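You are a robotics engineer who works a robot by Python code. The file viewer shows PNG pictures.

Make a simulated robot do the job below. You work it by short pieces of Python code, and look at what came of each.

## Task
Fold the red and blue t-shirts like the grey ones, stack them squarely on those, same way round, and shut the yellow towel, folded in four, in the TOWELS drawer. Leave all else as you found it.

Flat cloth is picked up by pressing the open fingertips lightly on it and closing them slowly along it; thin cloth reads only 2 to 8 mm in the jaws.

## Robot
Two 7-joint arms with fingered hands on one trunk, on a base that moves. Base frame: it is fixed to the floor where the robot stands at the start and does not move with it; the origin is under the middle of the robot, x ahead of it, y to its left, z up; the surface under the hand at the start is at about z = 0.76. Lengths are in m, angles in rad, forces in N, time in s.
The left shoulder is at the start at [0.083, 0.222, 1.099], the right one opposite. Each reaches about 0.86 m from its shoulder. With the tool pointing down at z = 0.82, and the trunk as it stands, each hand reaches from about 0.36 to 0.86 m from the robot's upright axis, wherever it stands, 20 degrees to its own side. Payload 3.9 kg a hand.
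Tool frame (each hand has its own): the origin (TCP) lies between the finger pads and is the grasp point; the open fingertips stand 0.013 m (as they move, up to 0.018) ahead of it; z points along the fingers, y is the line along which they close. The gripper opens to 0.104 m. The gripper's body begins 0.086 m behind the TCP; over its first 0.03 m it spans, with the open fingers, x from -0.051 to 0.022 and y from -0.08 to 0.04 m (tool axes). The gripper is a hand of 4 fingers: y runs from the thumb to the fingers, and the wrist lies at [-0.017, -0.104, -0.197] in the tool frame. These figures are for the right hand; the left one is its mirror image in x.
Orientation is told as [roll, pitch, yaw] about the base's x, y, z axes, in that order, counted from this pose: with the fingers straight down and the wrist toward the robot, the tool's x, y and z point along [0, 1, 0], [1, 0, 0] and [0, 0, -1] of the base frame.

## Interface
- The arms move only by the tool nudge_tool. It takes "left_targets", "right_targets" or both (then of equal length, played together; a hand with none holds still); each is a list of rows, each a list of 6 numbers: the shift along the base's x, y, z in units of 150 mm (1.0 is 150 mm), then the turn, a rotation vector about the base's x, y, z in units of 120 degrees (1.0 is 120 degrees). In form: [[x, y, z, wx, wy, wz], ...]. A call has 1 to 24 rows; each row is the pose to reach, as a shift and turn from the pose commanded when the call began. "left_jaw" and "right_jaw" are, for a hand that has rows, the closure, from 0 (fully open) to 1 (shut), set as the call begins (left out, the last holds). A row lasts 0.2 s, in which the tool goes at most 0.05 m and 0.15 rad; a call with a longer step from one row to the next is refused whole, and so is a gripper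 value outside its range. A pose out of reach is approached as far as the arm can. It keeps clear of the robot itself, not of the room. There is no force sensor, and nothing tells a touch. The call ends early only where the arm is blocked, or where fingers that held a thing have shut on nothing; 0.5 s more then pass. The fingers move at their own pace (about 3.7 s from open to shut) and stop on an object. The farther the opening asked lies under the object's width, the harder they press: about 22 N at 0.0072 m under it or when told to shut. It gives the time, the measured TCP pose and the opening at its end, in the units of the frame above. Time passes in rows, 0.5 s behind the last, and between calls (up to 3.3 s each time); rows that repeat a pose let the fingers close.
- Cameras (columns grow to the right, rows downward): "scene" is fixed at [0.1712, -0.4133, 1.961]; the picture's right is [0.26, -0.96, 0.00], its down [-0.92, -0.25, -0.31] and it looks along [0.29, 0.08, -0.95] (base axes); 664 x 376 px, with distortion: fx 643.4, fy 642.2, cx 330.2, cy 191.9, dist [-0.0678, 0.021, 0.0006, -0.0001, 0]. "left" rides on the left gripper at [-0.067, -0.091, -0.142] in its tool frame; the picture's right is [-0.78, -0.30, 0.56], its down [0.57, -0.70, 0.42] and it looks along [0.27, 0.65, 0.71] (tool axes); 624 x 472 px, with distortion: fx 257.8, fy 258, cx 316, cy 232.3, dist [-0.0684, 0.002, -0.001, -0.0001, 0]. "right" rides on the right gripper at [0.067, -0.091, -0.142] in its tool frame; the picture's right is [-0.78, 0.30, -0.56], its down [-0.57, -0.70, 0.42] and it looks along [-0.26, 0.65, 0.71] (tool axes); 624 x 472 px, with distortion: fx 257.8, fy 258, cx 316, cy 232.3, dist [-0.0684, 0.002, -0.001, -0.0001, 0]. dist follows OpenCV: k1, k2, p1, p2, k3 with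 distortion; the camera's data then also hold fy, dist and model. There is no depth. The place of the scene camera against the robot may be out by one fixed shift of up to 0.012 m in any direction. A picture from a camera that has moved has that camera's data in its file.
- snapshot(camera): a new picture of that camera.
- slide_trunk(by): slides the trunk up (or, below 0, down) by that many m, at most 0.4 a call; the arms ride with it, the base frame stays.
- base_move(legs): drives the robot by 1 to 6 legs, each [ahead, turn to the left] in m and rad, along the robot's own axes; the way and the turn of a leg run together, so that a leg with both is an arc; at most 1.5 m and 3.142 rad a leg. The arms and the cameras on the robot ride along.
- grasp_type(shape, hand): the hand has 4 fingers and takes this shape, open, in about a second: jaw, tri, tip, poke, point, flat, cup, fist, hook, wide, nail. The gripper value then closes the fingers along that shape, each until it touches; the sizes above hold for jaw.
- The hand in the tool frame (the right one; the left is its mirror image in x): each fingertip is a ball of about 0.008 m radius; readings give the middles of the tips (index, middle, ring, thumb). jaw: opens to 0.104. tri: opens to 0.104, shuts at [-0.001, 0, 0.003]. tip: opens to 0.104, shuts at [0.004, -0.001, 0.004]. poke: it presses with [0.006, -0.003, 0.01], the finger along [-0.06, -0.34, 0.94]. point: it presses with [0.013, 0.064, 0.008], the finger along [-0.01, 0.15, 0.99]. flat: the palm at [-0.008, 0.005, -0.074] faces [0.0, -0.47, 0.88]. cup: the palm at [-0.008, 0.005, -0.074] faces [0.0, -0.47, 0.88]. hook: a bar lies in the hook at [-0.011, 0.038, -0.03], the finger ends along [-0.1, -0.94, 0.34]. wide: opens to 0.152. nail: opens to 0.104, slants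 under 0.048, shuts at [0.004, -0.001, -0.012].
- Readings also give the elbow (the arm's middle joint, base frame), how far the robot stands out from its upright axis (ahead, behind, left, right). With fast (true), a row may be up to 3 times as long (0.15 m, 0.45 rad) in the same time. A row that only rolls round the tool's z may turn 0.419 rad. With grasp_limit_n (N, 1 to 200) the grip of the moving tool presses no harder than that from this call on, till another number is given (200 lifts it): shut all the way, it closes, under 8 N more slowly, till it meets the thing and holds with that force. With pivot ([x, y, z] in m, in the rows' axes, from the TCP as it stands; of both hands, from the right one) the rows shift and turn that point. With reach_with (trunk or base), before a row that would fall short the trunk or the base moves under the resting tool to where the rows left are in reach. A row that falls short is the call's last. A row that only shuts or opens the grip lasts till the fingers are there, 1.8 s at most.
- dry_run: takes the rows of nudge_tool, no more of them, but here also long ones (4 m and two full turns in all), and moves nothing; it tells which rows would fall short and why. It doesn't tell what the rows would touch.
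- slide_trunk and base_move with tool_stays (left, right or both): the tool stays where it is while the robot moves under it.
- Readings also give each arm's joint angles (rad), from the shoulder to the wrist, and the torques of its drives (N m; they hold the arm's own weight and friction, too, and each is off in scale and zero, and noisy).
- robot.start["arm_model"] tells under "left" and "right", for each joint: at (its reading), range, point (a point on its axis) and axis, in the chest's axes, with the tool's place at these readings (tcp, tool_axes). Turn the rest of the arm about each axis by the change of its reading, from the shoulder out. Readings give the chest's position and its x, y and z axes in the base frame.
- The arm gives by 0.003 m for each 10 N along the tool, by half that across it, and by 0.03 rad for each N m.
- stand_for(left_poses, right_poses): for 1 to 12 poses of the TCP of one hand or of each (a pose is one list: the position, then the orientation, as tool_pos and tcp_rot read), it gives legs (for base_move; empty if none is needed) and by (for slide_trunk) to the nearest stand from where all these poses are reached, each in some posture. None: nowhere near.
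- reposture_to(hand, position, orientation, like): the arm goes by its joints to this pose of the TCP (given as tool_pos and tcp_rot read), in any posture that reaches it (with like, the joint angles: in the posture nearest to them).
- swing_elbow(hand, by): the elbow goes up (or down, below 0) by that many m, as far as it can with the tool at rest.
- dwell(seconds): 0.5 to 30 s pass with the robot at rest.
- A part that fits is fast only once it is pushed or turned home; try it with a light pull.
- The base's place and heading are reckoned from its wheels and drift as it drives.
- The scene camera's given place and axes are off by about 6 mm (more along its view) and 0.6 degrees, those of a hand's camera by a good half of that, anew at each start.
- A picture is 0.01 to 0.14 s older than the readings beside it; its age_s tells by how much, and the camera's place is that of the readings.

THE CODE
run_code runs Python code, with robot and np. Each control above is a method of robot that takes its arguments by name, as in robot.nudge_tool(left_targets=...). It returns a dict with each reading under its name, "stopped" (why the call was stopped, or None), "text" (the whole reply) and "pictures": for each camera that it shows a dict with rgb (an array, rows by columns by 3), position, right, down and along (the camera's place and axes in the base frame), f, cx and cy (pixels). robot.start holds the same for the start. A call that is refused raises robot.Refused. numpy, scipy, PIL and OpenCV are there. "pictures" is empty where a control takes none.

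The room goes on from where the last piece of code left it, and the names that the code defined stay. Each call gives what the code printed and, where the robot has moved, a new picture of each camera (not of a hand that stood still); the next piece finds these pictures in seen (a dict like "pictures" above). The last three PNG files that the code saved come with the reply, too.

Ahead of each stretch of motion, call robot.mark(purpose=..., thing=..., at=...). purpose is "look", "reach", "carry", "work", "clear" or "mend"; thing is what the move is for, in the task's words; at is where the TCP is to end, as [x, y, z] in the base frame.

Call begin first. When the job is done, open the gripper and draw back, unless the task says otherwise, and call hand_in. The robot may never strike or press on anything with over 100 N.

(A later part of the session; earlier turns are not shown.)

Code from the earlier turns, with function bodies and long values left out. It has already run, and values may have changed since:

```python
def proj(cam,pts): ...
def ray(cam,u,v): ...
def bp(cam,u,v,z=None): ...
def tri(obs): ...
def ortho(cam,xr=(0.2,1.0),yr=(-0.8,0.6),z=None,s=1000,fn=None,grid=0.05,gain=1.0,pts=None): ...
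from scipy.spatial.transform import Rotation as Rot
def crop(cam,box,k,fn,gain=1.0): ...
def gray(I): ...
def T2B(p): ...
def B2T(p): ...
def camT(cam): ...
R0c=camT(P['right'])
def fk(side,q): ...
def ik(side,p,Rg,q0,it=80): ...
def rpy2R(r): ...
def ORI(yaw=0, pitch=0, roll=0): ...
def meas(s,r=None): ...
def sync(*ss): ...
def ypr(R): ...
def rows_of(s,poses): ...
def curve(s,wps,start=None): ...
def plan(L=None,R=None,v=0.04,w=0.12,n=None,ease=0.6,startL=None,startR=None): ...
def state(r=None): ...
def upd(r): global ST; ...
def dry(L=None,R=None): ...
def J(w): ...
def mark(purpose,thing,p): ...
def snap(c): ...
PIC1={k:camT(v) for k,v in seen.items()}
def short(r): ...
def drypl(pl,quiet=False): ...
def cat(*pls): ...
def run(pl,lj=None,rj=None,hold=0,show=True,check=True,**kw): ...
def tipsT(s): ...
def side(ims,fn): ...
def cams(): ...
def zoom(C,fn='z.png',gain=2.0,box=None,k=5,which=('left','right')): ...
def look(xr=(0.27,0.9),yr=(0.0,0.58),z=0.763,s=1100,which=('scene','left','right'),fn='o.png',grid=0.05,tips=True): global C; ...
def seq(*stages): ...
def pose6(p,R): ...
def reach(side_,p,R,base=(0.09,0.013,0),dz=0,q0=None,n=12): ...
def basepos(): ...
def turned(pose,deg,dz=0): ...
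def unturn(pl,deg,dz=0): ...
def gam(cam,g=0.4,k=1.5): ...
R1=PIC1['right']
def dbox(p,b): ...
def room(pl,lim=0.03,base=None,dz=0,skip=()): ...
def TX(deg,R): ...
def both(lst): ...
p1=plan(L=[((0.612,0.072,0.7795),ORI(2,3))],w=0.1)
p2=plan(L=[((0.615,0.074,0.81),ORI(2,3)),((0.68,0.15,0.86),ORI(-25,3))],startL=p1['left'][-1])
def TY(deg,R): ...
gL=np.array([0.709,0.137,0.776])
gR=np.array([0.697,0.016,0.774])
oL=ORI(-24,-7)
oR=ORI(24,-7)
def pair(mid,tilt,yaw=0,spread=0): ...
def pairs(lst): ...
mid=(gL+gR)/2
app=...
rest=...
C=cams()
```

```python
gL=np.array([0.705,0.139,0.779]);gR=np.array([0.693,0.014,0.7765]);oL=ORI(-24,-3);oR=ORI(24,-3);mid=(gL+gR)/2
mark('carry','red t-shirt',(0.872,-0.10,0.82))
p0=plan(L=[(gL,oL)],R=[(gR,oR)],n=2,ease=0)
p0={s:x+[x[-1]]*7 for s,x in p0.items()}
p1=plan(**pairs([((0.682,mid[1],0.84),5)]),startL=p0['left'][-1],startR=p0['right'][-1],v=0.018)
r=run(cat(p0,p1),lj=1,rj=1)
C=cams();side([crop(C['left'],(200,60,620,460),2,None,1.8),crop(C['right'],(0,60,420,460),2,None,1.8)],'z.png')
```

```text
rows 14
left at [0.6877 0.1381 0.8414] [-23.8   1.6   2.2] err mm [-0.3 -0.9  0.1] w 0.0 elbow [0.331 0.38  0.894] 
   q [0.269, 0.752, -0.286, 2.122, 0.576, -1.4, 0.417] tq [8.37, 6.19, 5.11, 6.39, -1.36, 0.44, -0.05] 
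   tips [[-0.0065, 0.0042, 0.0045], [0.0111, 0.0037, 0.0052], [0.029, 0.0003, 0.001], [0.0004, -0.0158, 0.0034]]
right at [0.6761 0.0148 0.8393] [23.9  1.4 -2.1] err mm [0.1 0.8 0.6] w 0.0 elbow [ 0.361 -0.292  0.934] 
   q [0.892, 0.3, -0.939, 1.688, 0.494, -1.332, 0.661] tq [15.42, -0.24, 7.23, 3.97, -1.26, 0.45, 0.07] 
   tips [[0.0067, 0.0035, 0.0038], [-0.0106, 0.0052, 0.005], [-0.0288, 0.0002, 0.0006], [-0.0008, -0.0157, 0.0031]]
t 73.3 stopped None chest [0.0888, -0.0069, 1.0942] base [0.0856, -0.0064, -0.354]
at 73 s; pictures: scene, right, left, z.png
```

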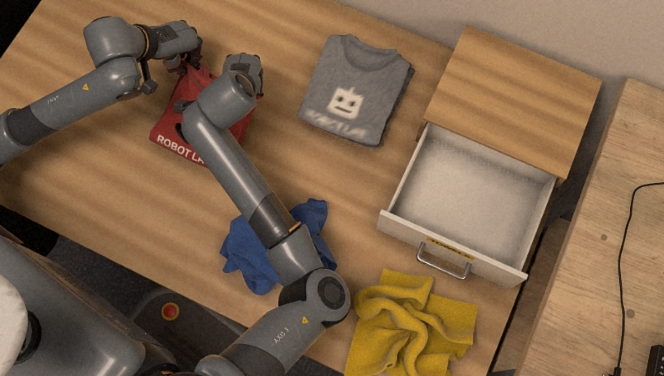

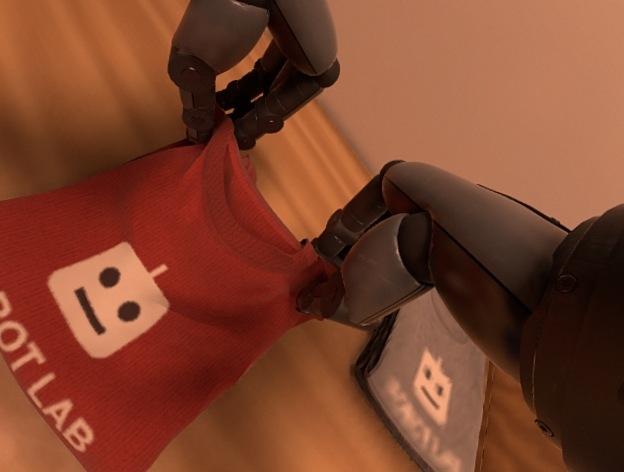

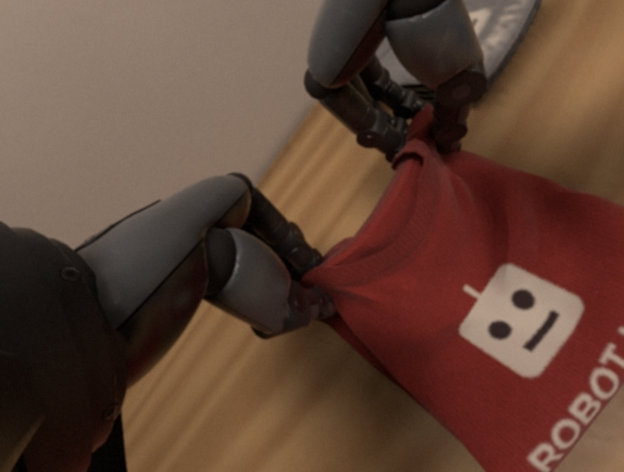

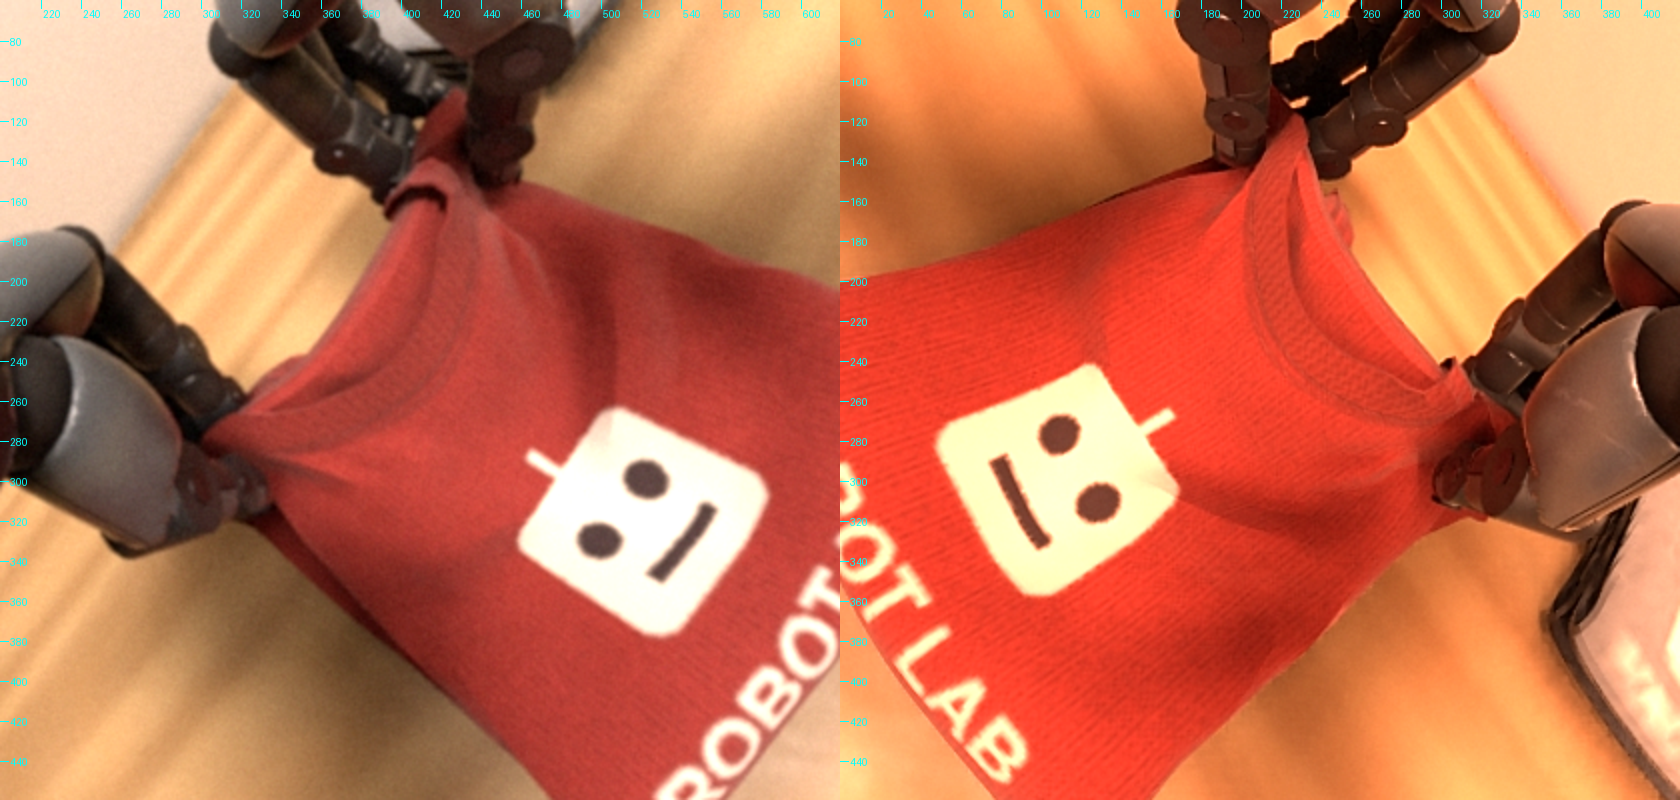

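```python
pl=plan(**pairs([((0.645,0.072,0.93),20),((0.66,0.02,0.995),30),((0.69,-0.09,1.005),33,2),((0.705,-0.163,1.0),33,3)]),v=0.03)
room(pl)
r=run(pl)
look(xr=(0.55,0.98),yr=(-0.35,0.05),z=0.797,s=1500)
```

```text
rows 15
left at [ 0.7079 -0.1001  1.0014] [-23.8  26.8  14.2] err mm [0.2 0.2 0.2] w 0.0 elbow [0.455 0.229 0.943] 
   q [0.876, 0.414, -0.792, 1.923, -0.026, -1.545, 0.808] tq [11.31, 1.27, 5.65, 5.1, -1.89, 0.25, 0.06] 
   tips [[-0.0065, 0.0042, 0.0045], [0.0114, 0.0043, 0.0067], [0.029, 0.0003, 0.001], [0.0001, -0.0152, 0.0031]]
right at [ 0.7025 -0.2252  0.9987] [ 30.3  26.8 -14.4] err mm [ 0.2  0.5 -0. ] w 0.0 elbow [ 0.259 -0.451  0.973] 
   q [0.646, 0.913, -0.49, 2.086, 0.682, -0.956, 0.316] tq [13.47, 5.68, 8.06, 1.87, -1.39, 0.68, 0.13] 
   tips [[0.0071, 0.0047, 0.0053], [-0.011, 0.0061, 0.0049], [-0.0293, 0.0009, 0.0009], [-0.0011, -0.0151, 0.0031]]
t 77.5 stopped None chest [0.0887, -0.0068, 1.0949] base [0.0857, -0.0064, -0.354]
at 78 s; pictures: scene, right, left, o.png
```

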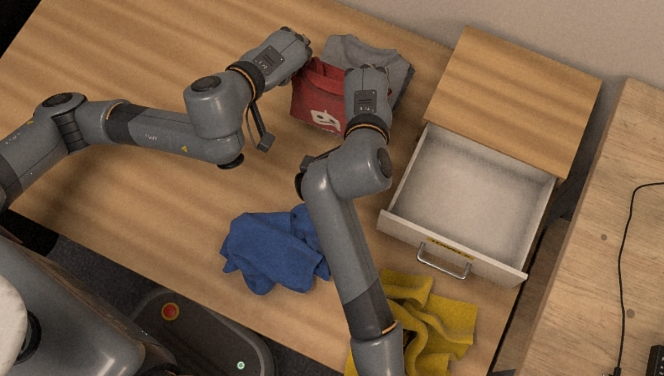

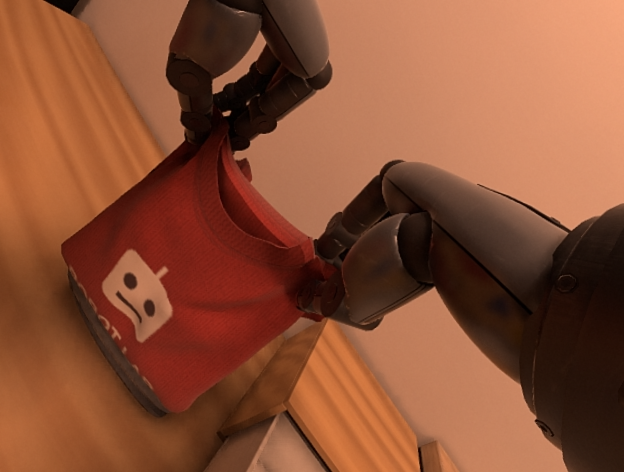

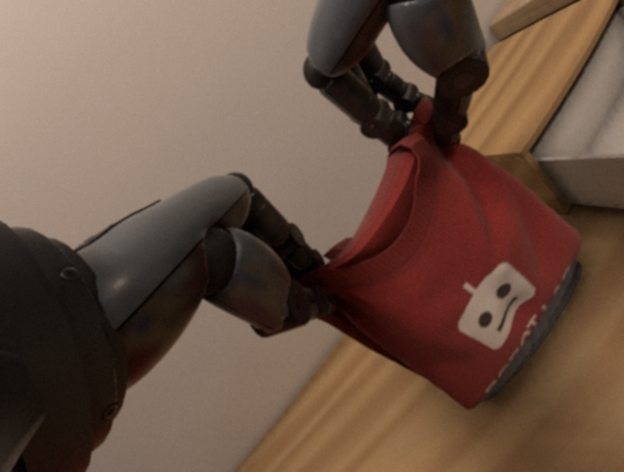

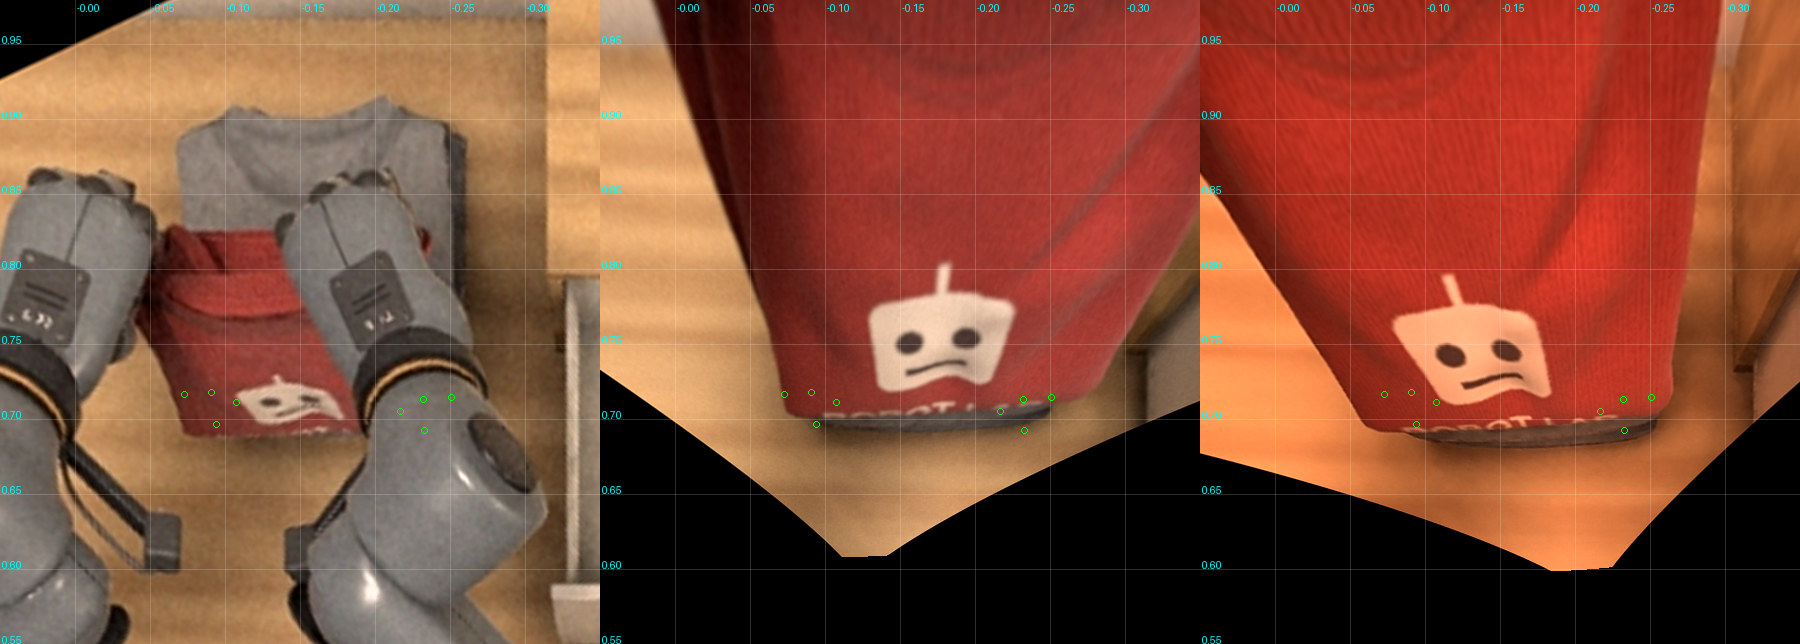

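```python
print(tri([(C['left'],470,407),(C['right'],62,248)]));print(tri([(C['left'],580,240),(C['right'],172,412)]))
print(tri([(C['left'],485,319),(C['right'],130.5,281)]),tri([(C['left'],503.5,291),(C['right'],150,308)]))
```

```text
(array([ 0.67257155, -0.08818804,  0.84360722]), [array([4.9, 4.5]), array([ 5.9, -2.1])])
(array([ 0.6830806 , -0.24952376,  0.84163194]), [array([6.3, 2.7]), array([ 5.3, -4.3])])
(array([ 0.67270737, -0.14925738,  0.89344381]), [array([4.9, 3.5]), array([ 5.1, -2.4])]) (array([ 0.67564843, -0.17318776,  0.89217096]), [array([4.5, 2.9]), array([ 4.5, -2.4])])
at 78 s; pictures: none, as the robot has not moved
```

```python
pl=plan(**pairs([((0.722,-0.166,0.965),31,3),((0.765,-0.164,0.935),26,3),((0.82,-0.162,0.885),17,3),((0.853,-0.16,0.84),11,3),((0.864,-0.16,0.820),9,3)]),v=0.022)
room(pl,skip=('stack',))
r=run(pl)
look(xr=(0.6,0.98),yr=(-0.35,0.05),z=0.81,s=1500)
```

```text
rows 13
left at [ 0.865  -0.0973  0.8281] [-20.9   5.4   3.7] err mm [-1.7 -0.   6.8] w 0.0 elbow [0.473 0.156 0.984] 
   q [1.086, 0.225, -0.747, 0.909, 0.435, -1.025, 0.588] tq [11.46, 3.65, 2.65, 4.58, -0.81, 0.14, -0.06] 
   tips [[-0.007, 0.003, 0.0032], [0.0114, 0.0043, 0.0067], [0.029, 0.0003, 0.001], [0.0001, -0.0152, 0.0031]]
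right at [ 0.8597 -0.2215  0.8253] [27.2  5.5 -3.7] err mm [-1.6  1.3  6.5] w 0.0 elbow [ 0.403 -0.3    1.02 ] 
   q [1.178, 0.375, -0.78, 0.766, 1.103, -0.864, -0.223] tq [15.22, 5.29, 2.23, 2.15, -0.84, 0.22, 0.04] 
   tips [[0.0068, 0.0048, 0.005], [-0.0113, 0.0058, 0.0054], [-0.0293, 0.0009, 0.0009], [-0.0021, -0.0162, 0.0031]]
t 84.2 stopped None chest [0.086, -0.0057, 1.095] base [0.0855, -0.0063, -0.354]
at 84 s; pictures: scene, right, left, o.png
```

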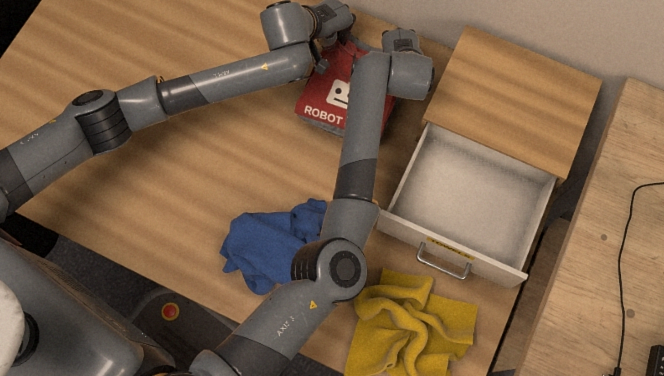

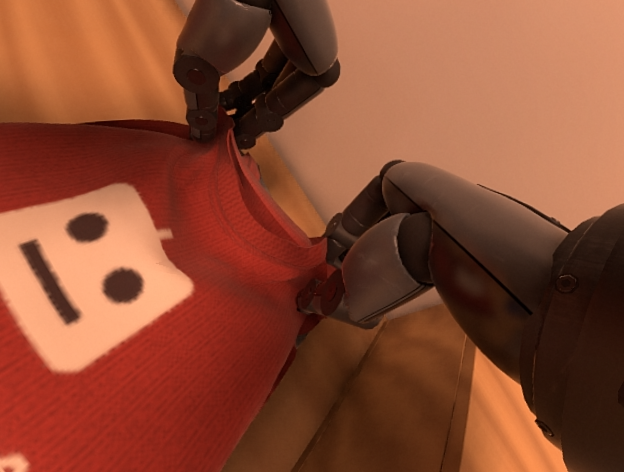

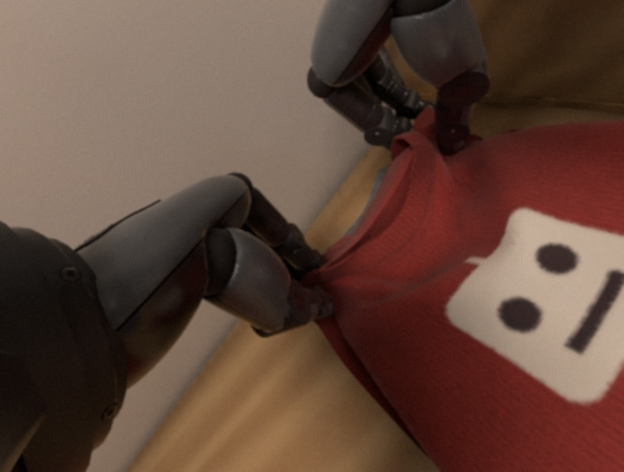

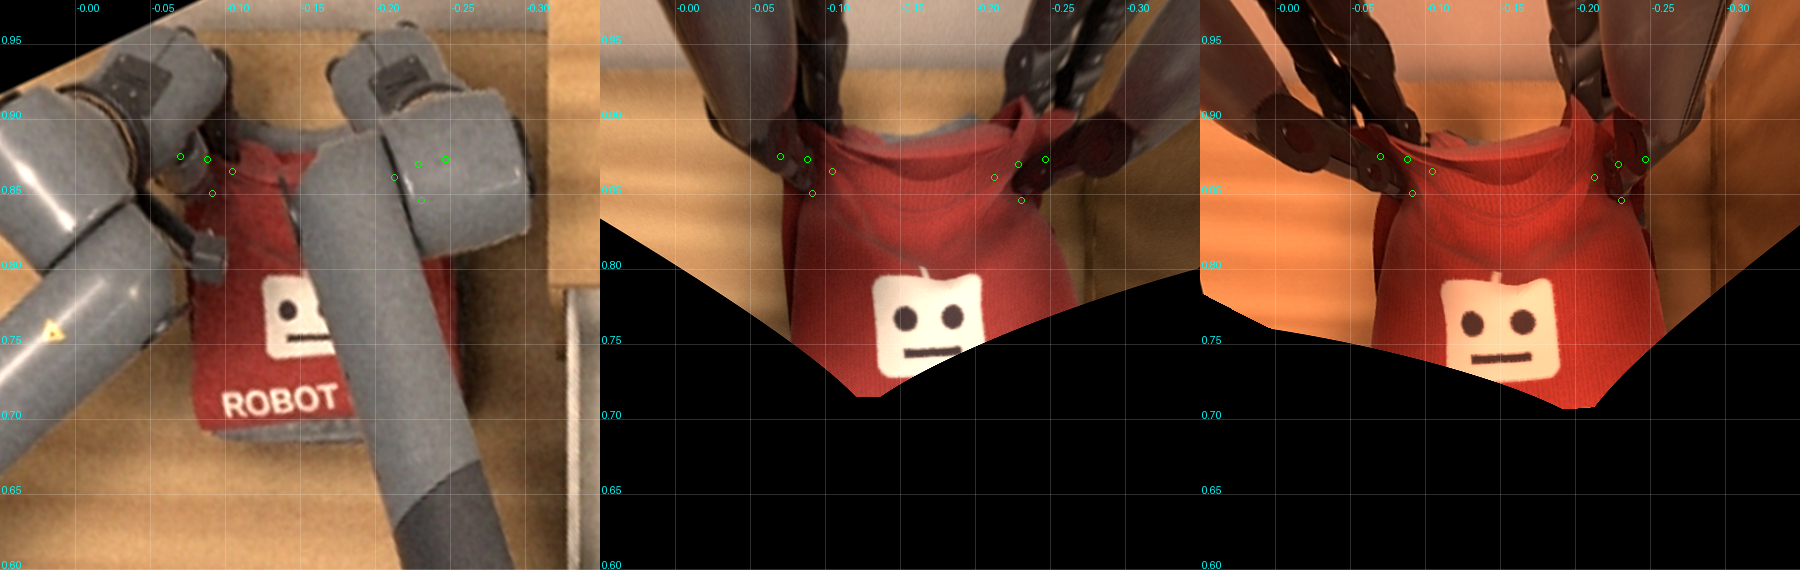

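```python
mark('clear','red t-shirt',(0.70,0.05,0.92))
p1=plan(**pairs([((0.866,-0.16,0.826),6,3),((0.880,-0.159,0.828),2,3)]),n=6,ease=0)
p2=plan(L=[((0.882,-0.09,0.865),ORI(-21,3)),((0.68,0.08,0.92),ORI(-20,8))],R=[((0.876,-0.225,0.865),ORI(27,3)),((0.66,-0.26,0.935),ORI(25,8))],startL=p1['left'][-1],startR=p1['right'][-1])
room(cat(p1,p2),skip=('stack',))
r=run(cat(p1,p2),lj=J(0.05),rj=J(0.05))
look(xr=(0.6,0.98),yr=(-0.35,0.05),z=0.82,s=1500)
```

```text
DRY(16 rows): right hand would fall short: row 5, 6, 7, 8 (row 5: the arm is stretched; short by 0.006 m and 0.035 rad; another posture of the arm reaches the last pose; with reach_with the robot looks for a place from which the rows are in reach)
Traceback (most recent call last):
  File "code47", line 6, in <module>
    r=run(cat(p1,p2),lj=J(0.05),rj=J(0.05))
  File "code8", line 12, in run
    if check and not drypl(pl): raise RuntimeError('dry run fails')
                                ^^^^^^^^^^^^^^^^^^^^^^^^^^^^^^^^^^^
RuntimeError: dry run fails
at 84 s; pictures: scene
```

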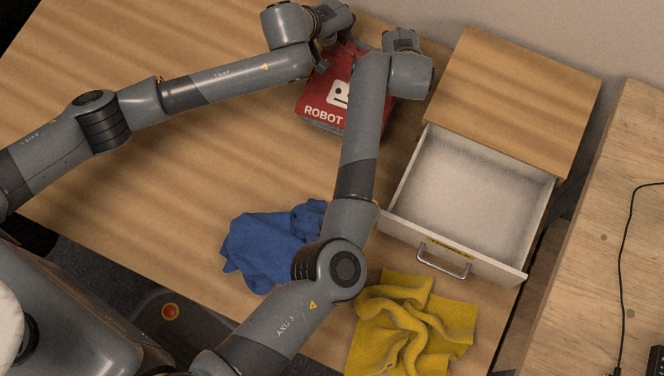

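```python
p1=plan(**pairs([((0.866,-0.16,0.8255),8,3),((0.877,-0.159,0.828),8,3)]),n=6,ease=0)
p2=plan(L=[((0.878,-0.09,0.868),ORI(-21,10)),((0.68,0.08,0.92),ORI(-20,8))],R=[((0.872,-0.225,0.868),ORI(27,10)),((0.66,-0.25,0.935),ORI(25,8))],startL=p1['left'][-1],startR=p1['right'][-1])
room(cat(p1,p2),skip=('stack',))
r=run(cat(p1,p2),lj=J(0.05),rj=J(0.05))
look(xr=(0.6,0.98),yr=(-0.35,0.05),z=0.82,s=1500)
```

```text
rows 16
left at [0.6799 0.0802 0.9205] [-19.8   8.    0. ] err mm [-0.1  0.2  0.5] w 0.0495 elbow [0.372 0.366 0.913] 
   q [0.433, 0.756, -0.365, 2.229, 0.522, -1.504, 0.663] tq [8.47, 5.35, 5.52, 5.99, -1.33, 0.47, 0.09] 
   tips [[-0.0102, 0.0327, 0.0037], [0.0114, 0.0336, 0.0043], [0.0319, 0.0333, 0.0014], [0.0001, -0.034, 0.0033]]
right at [ 0.6597 -0.2499  0.9354] [25.3  8.1  0. ] err mm [-0.3  0.1  0.4] w 0.0502 elbow [ 0.253 -0.462  0.986] 
   q [0.653, 0.97, -0.459, 2.032, 1.058, -1.189, 0.281] tq [13.12, 6.6, 8.14, 2.28, -0.95, 0.79, 0.14] 
   tips [[0.011, 0.0327, 0.0045], [-0.0114, 0.0331, 0.0042], [-0.0319, 0.033, -0.0005], [0.0001, -0.0341, 0.003]]
t 88.9 stopped None chest [0.0889, -0.0069, 1.0946] base [0.0856, -0.0064, -0.354]
at 89 s; pictures: scene, right, left, o.png
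```

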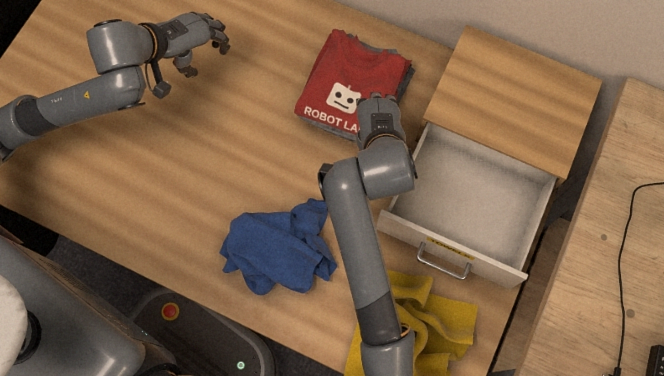

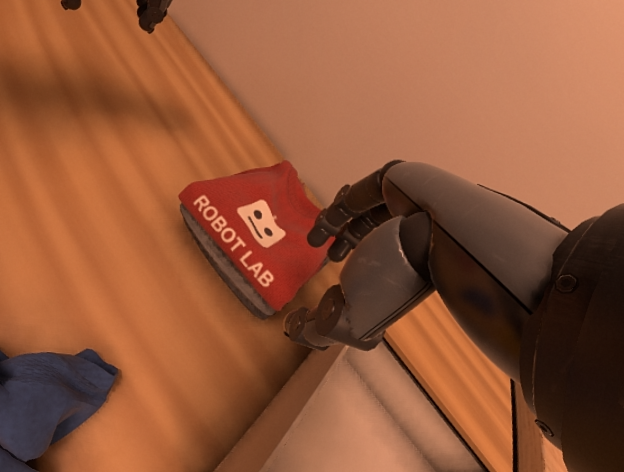

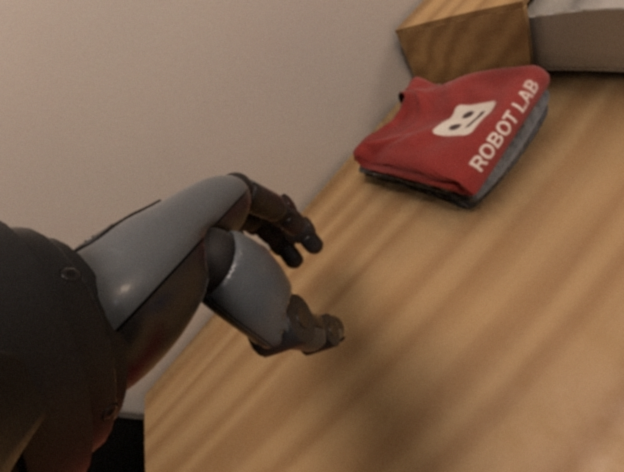

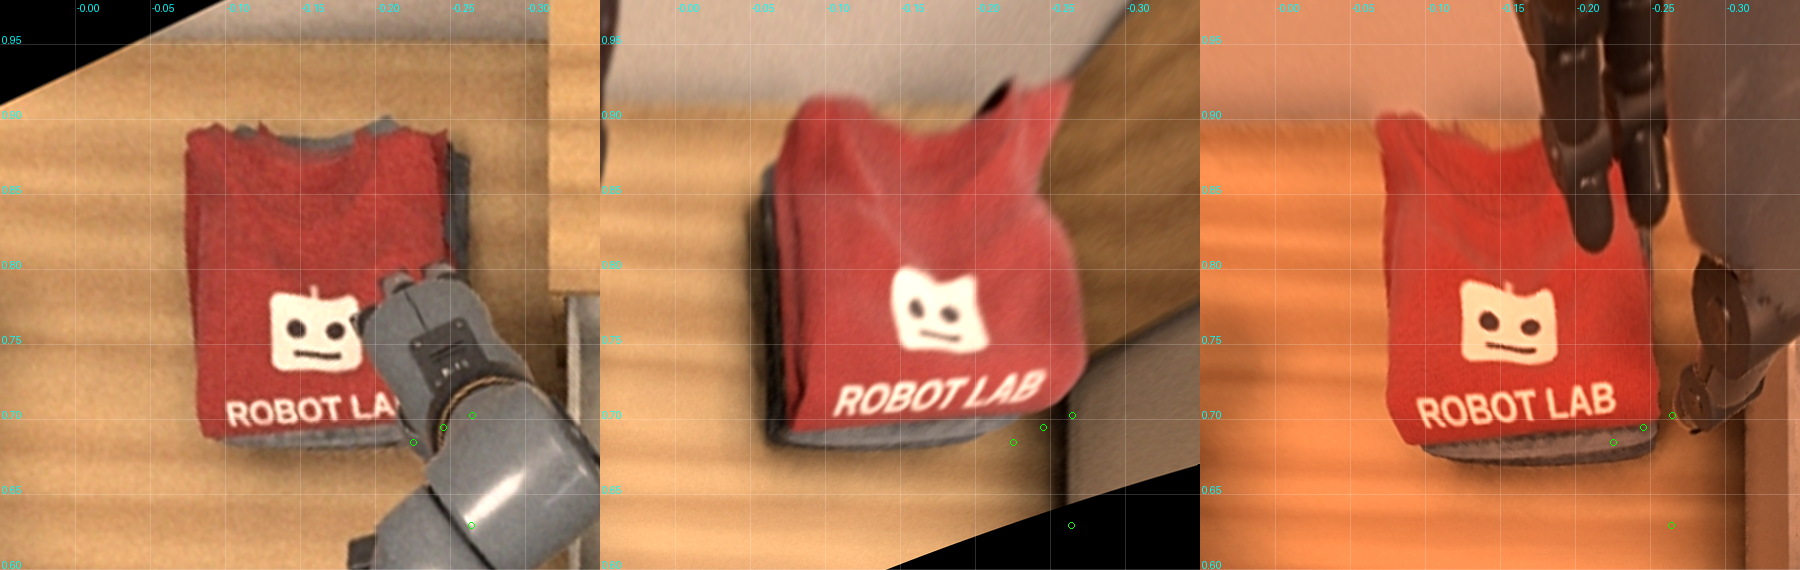

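```python
side([crop(C['left'],(340,40,570,230),4,None,1.6),crop(C['right'],(160,140,390,330),4,None,1.6)],'z.png')
for z in np.arange(0.81,0.85,0.005):
    g=[gray(ortho(C[c],xr=(0.72,0.79),yr=(-0.18,-0.125),z=z,s=1000,grid=0)) for c in ('scene','left','right')]
    print(round(z,3),[float(round((g[i]*g[j]).mean(),2)) for i,j in((0,1),(0,2),(1,2))])
side([crop(PIC1['right'],(0,190,240,410),4,None,1.7),crop(C['scene'],(215,190,345,300),8,None,1.6)],'z2.png')
```

```text
0.81 [-0.14, 0.09, 0.07]
0.815 [0.03, 0.15, 0.16]
0.82 [0.07, 0.34, 0.11]
0.825 [0.11, 0.62, 0.06]
0.83 [0.3, 0.77, 0.14]
0.835 [0.46, 0.66, 0.33]
0.84 [0.43, 0.48, 0.29]
0.845 [0.44, 0.39, 0.32]
at 89 s; pictures: z.png, z2.png
```

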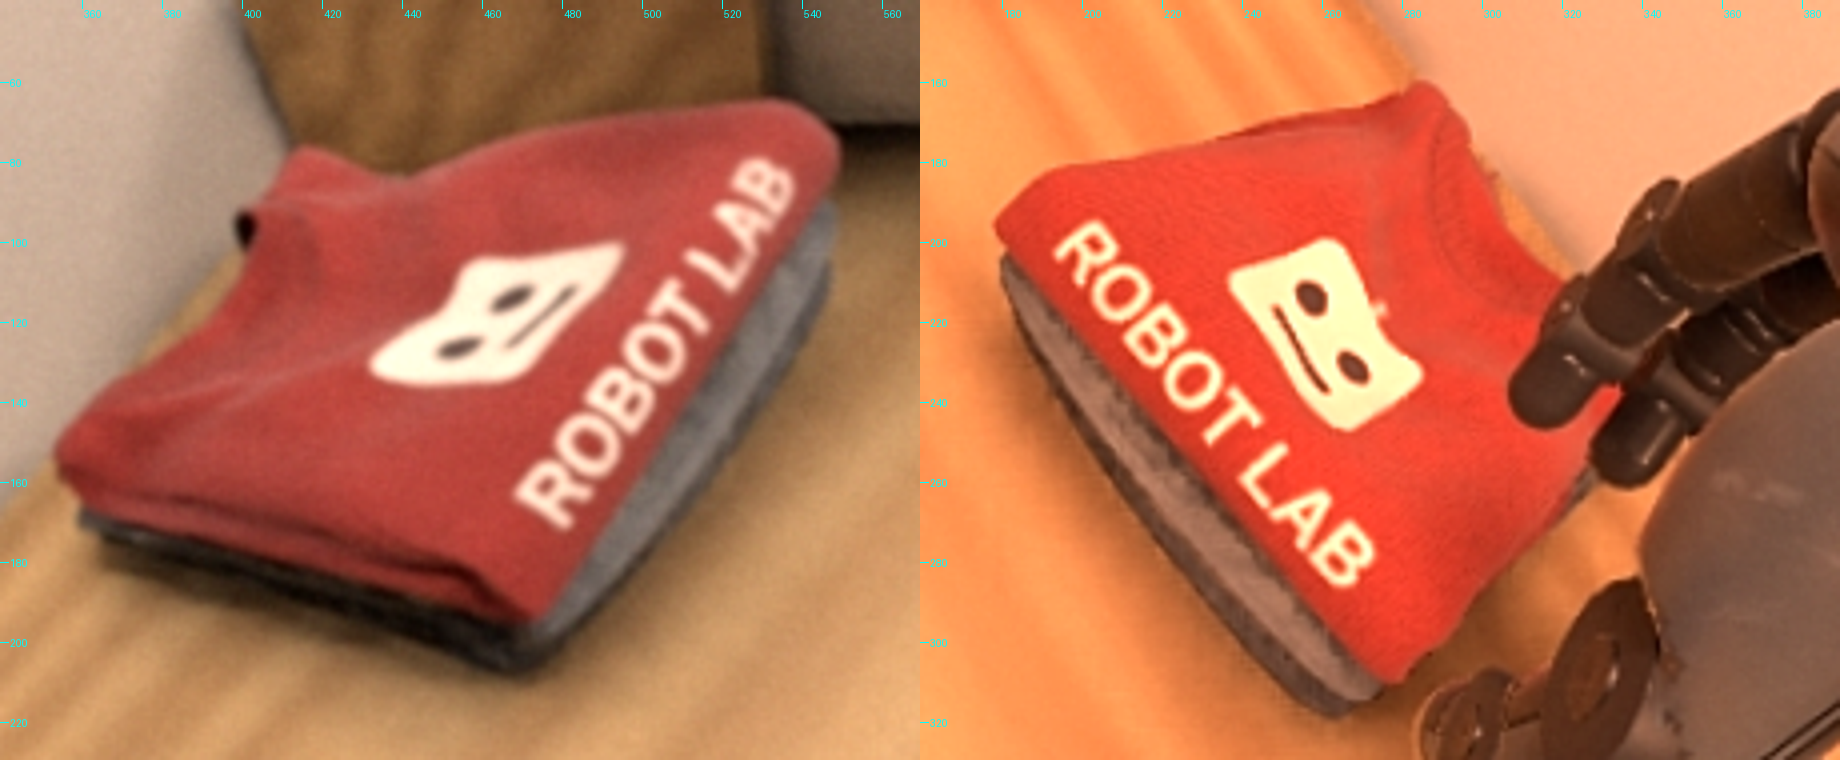

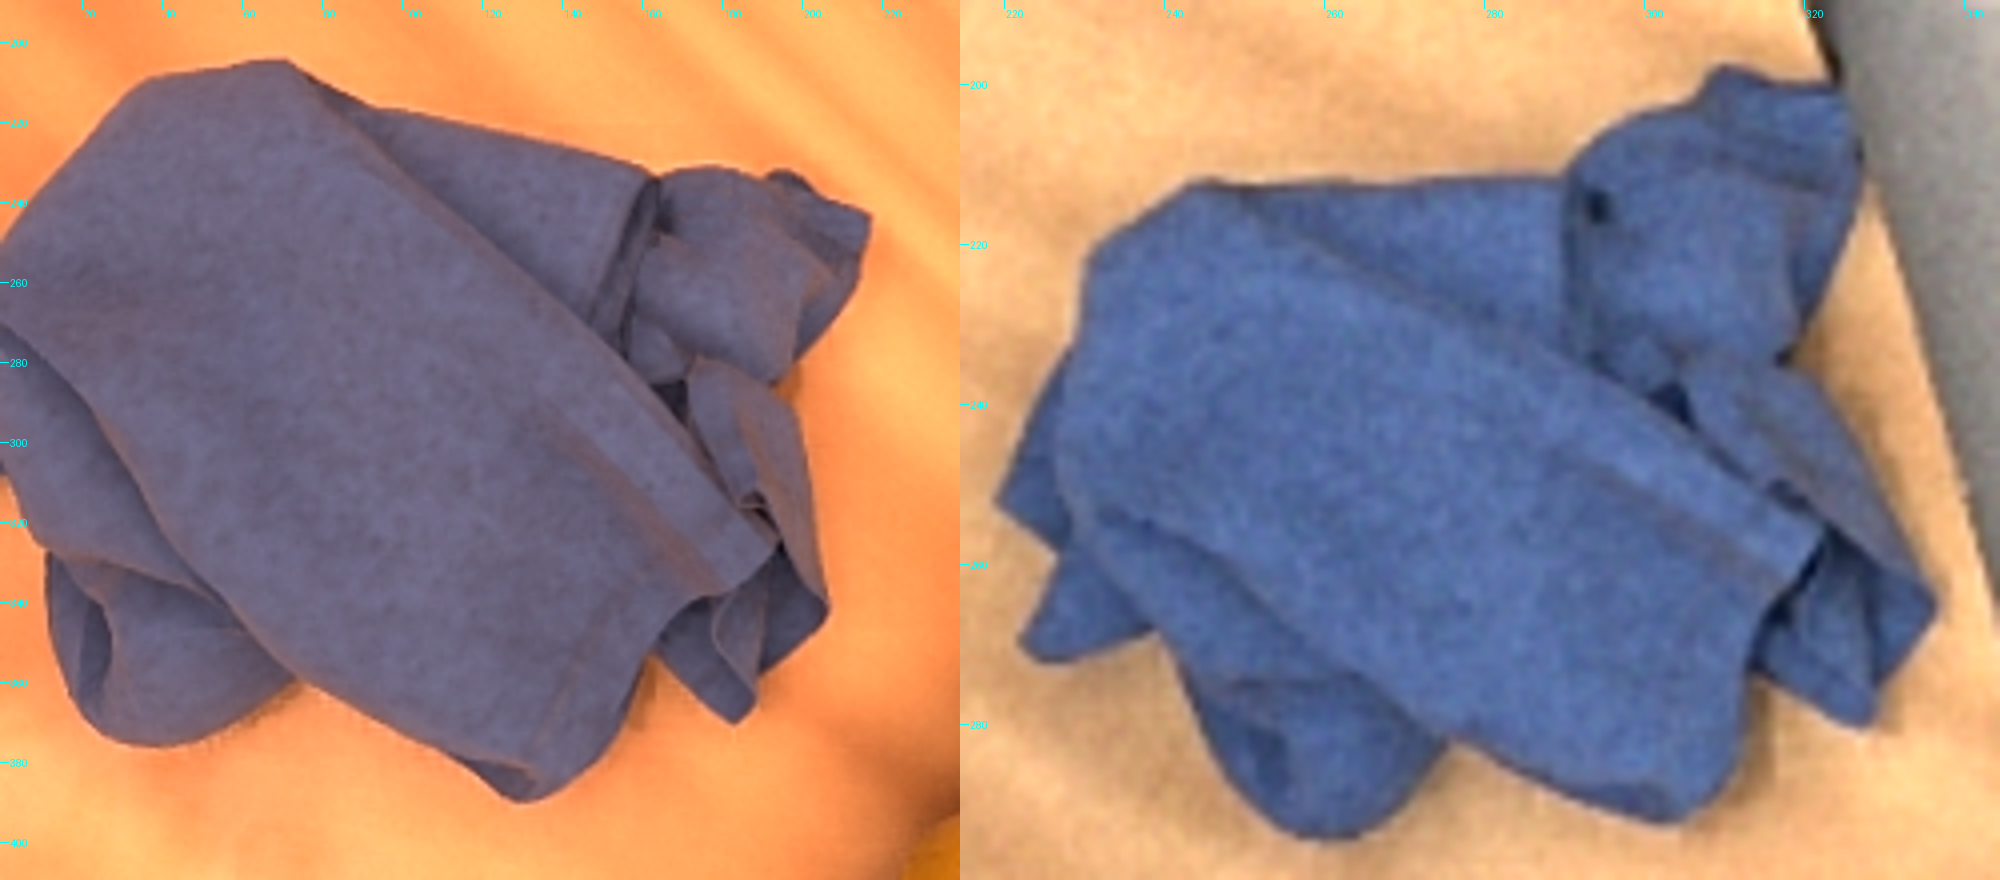

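```python
Sc=C['scene']
for nm,o in dict(Vtip=[(Sc,327.5,280),(R0c,115,319),(R1,183.5,370)],loop=[(Sc,336.5,265.5),(R0c,143.5,295),(R1,206.5,341)],topcorner=[(Sc,322,256),(R0c,123,268),(R1,193,325.5)],
   topnear=[(Sc,304,292),(R0c,53,329),(R1,130,389.5)],fartip=[(Sc,325,200.5),(R0c,167.5,201),(R1,217,243)],topleft=[(Sc,245,212.5),(R0c,11,145),(R1,71,204.5)],zig=[(Sc,319.5,265),(R0c,108,291),(R1,177.5,346)]).items():
    p,e=tri(o);print(nm,np.round(p,3),e)
ortho(Sc,xr=(0.3,0.62),yr=(-0.34,0.0),z=0.775,s=3000,fn='o.png',gain=1.7,grid=0.02)
```

```text
Vtip [ 0.427 -0.281  0.774] [array([-0.9,  0. ]), array([1.2, 0.2]), array([0.5, 0.2])]
loop [ 0.463 -0.283  0.768] [array([-1.1, -1.6]), array([1.6, 1.3]), array([-0.5,  2. ])]
topcorner [ 0.457 -0.256  0.818] [array([-0.8, -1. ]), array([-0.2,  1.5]), array([0.9, 0.7])]
topnear [ 0.387 -0.253  0.787] [array([-1. , -0.2]), array([0.6, 0.5]), array([1.4, 0.3])]
fartip [ 0.564 -0.21   0.776] [array([-1.2, -0.1]), array([1. , 0.3]), array([0.6, 0.5])]
topleft [ 0.467 -0.095  0.824] [array([-0.5,  0.5]), array([ 0.4, -0.8]), array([1.2, 0.6])]
zig [ 0.44  -0.259  0.797] [array([-1.1,  1.5]), array([ 1.3, -1. ]), array([ 1.8, -1.1])]
at 89 s; pictures: o.png
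```

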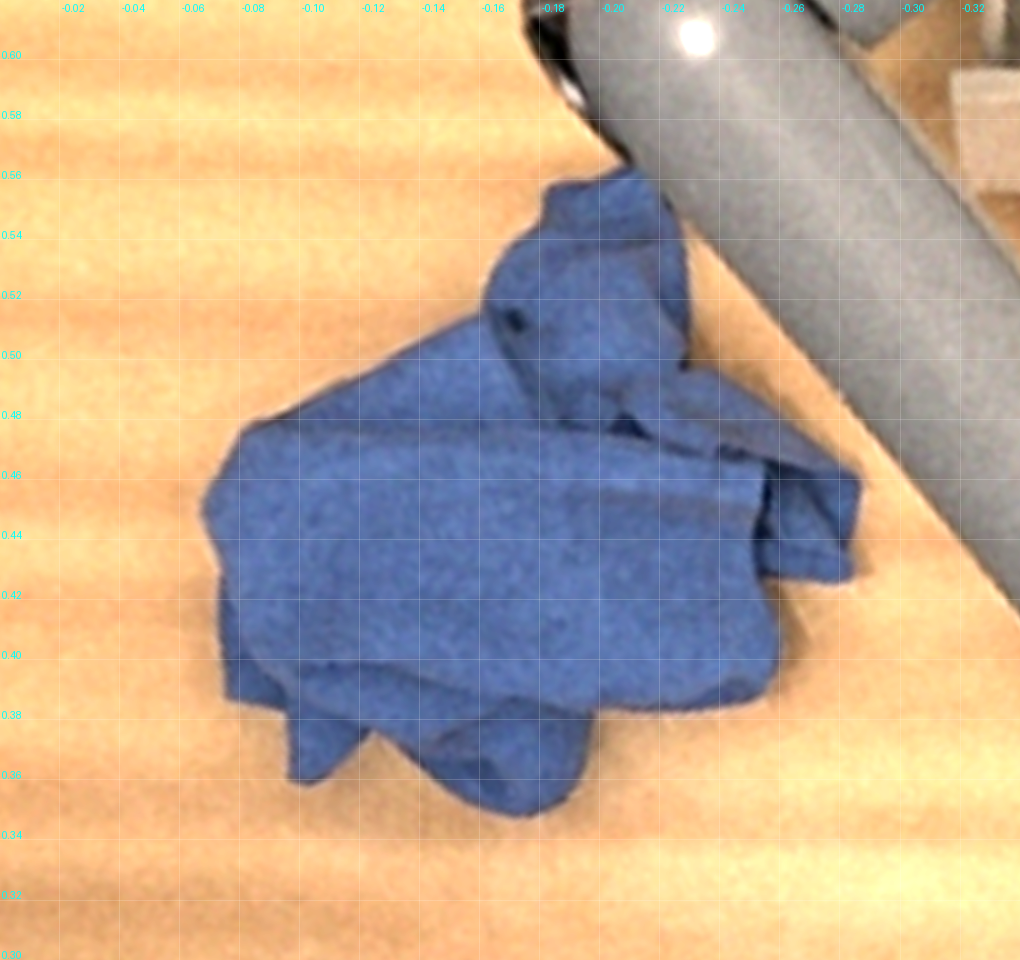

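```python
pl=plan(R=[((0.54,-0.29,0.935),ORI(50,14)),((0.44,-0.335,0.865),ORI(75,25))])
room(pl)
if drypl(pl):
    mark('reach','blue t-shirt',(0.44,-0.335,0.865))
    r=run(pl,rj=J(0.045));C=cams();PIC3=C
    crop(C['right'],(60,60,400,360),4,'z.png',1.8)
```

```text
rows 9
left at [0.6798 0.0803 0.9206] [-19.8   8.    0. ] err mm [-0.2  0.3  0.6] w 0.0495 elbow [0.371 0.367 0.913] 
   q [0.433, 0.756, -0.365, 2.229, 0.522, -1.504, 0.663] tq [8.68, 5.05, 5.18, 5.69, -1.37, 0.53, 0.0] 
   tips [[-0.0102, 0.0327, 0.0037], [0.0114, 0.0336, 0.0043], [0.0319, 0.0333, 0.0014], [0.0001, -0.034, 0.0033]]
right at [ 0.4404 -0.3356  0.8649] [75.  25.3  0.1] err mm [ 0.4 -0.6 -0.1] w 0.0451 elbow [ 0.069 -0.46   0.934] 
   q [-0.138, 0.956, 0.311, 2.049, 2.087, -1.518, -1.105] tq [6.19, 9.59, 6.76, 3.27, 0.5, 0.4, 0.15] 
   tips [[0.0088, 0.0302, 0.0042], [-0.0103, 0.0299, 0.0035], [-0.0321, 0.0311, 0.0002], [-0.0006, -0.0306, 0.003]]
t 91.8 stopped None chest [0.0888, -0.0069, 1.0946] base [0.0856, -0.0064, -0.354]
at 92 s; pictures: scene, right, z.png
```

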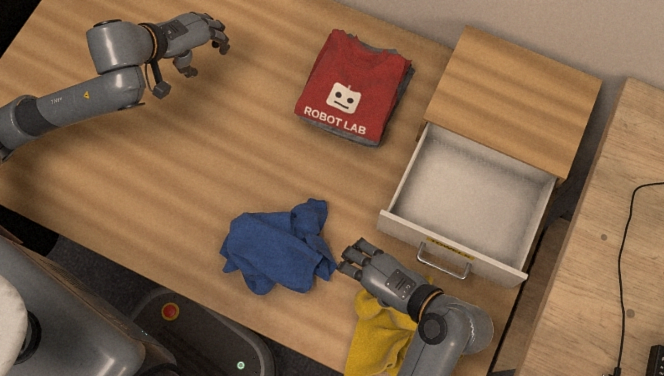

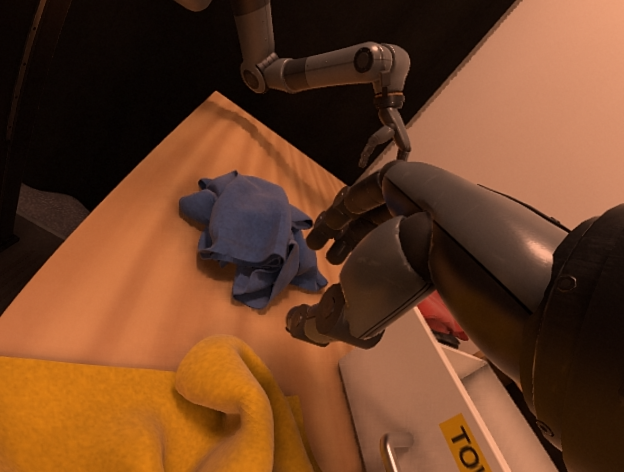

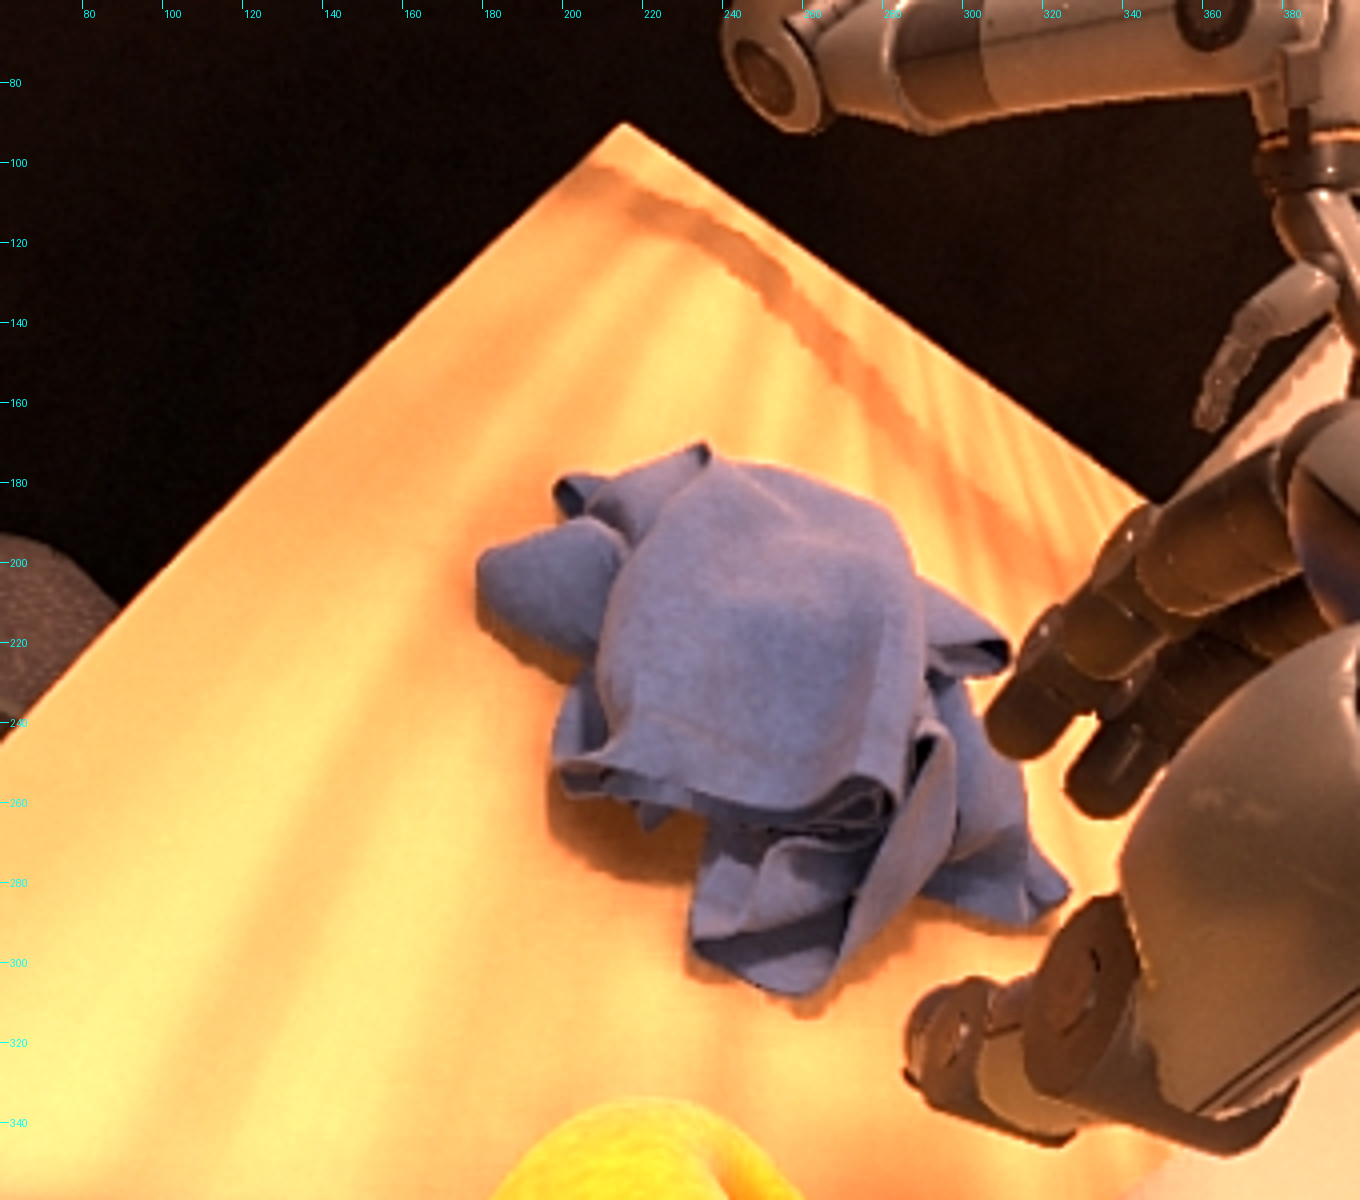

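```python
def enh(cam,box,k,fn=None,lo=1,hi=80,ch=None):
    a=cam['rgb'][box[1]:box[3],box[0]:box[2]].astype(float)
    g=a[...,2] if ch is None else a[...,ch]
    l,h=np.percentile(g,lo),np.percentile(g,hi)
    c=dict(cam);c['rgb']=np.clip((cam['rgb'].astype(float)-l)/(h-l),0,1)*235
    return crop(c,box,k,fn)
enh(C['right'],(185,215,315,320),12,'z.png',0.5,99)
```

```text
at 92 s; pictures: z.png
```

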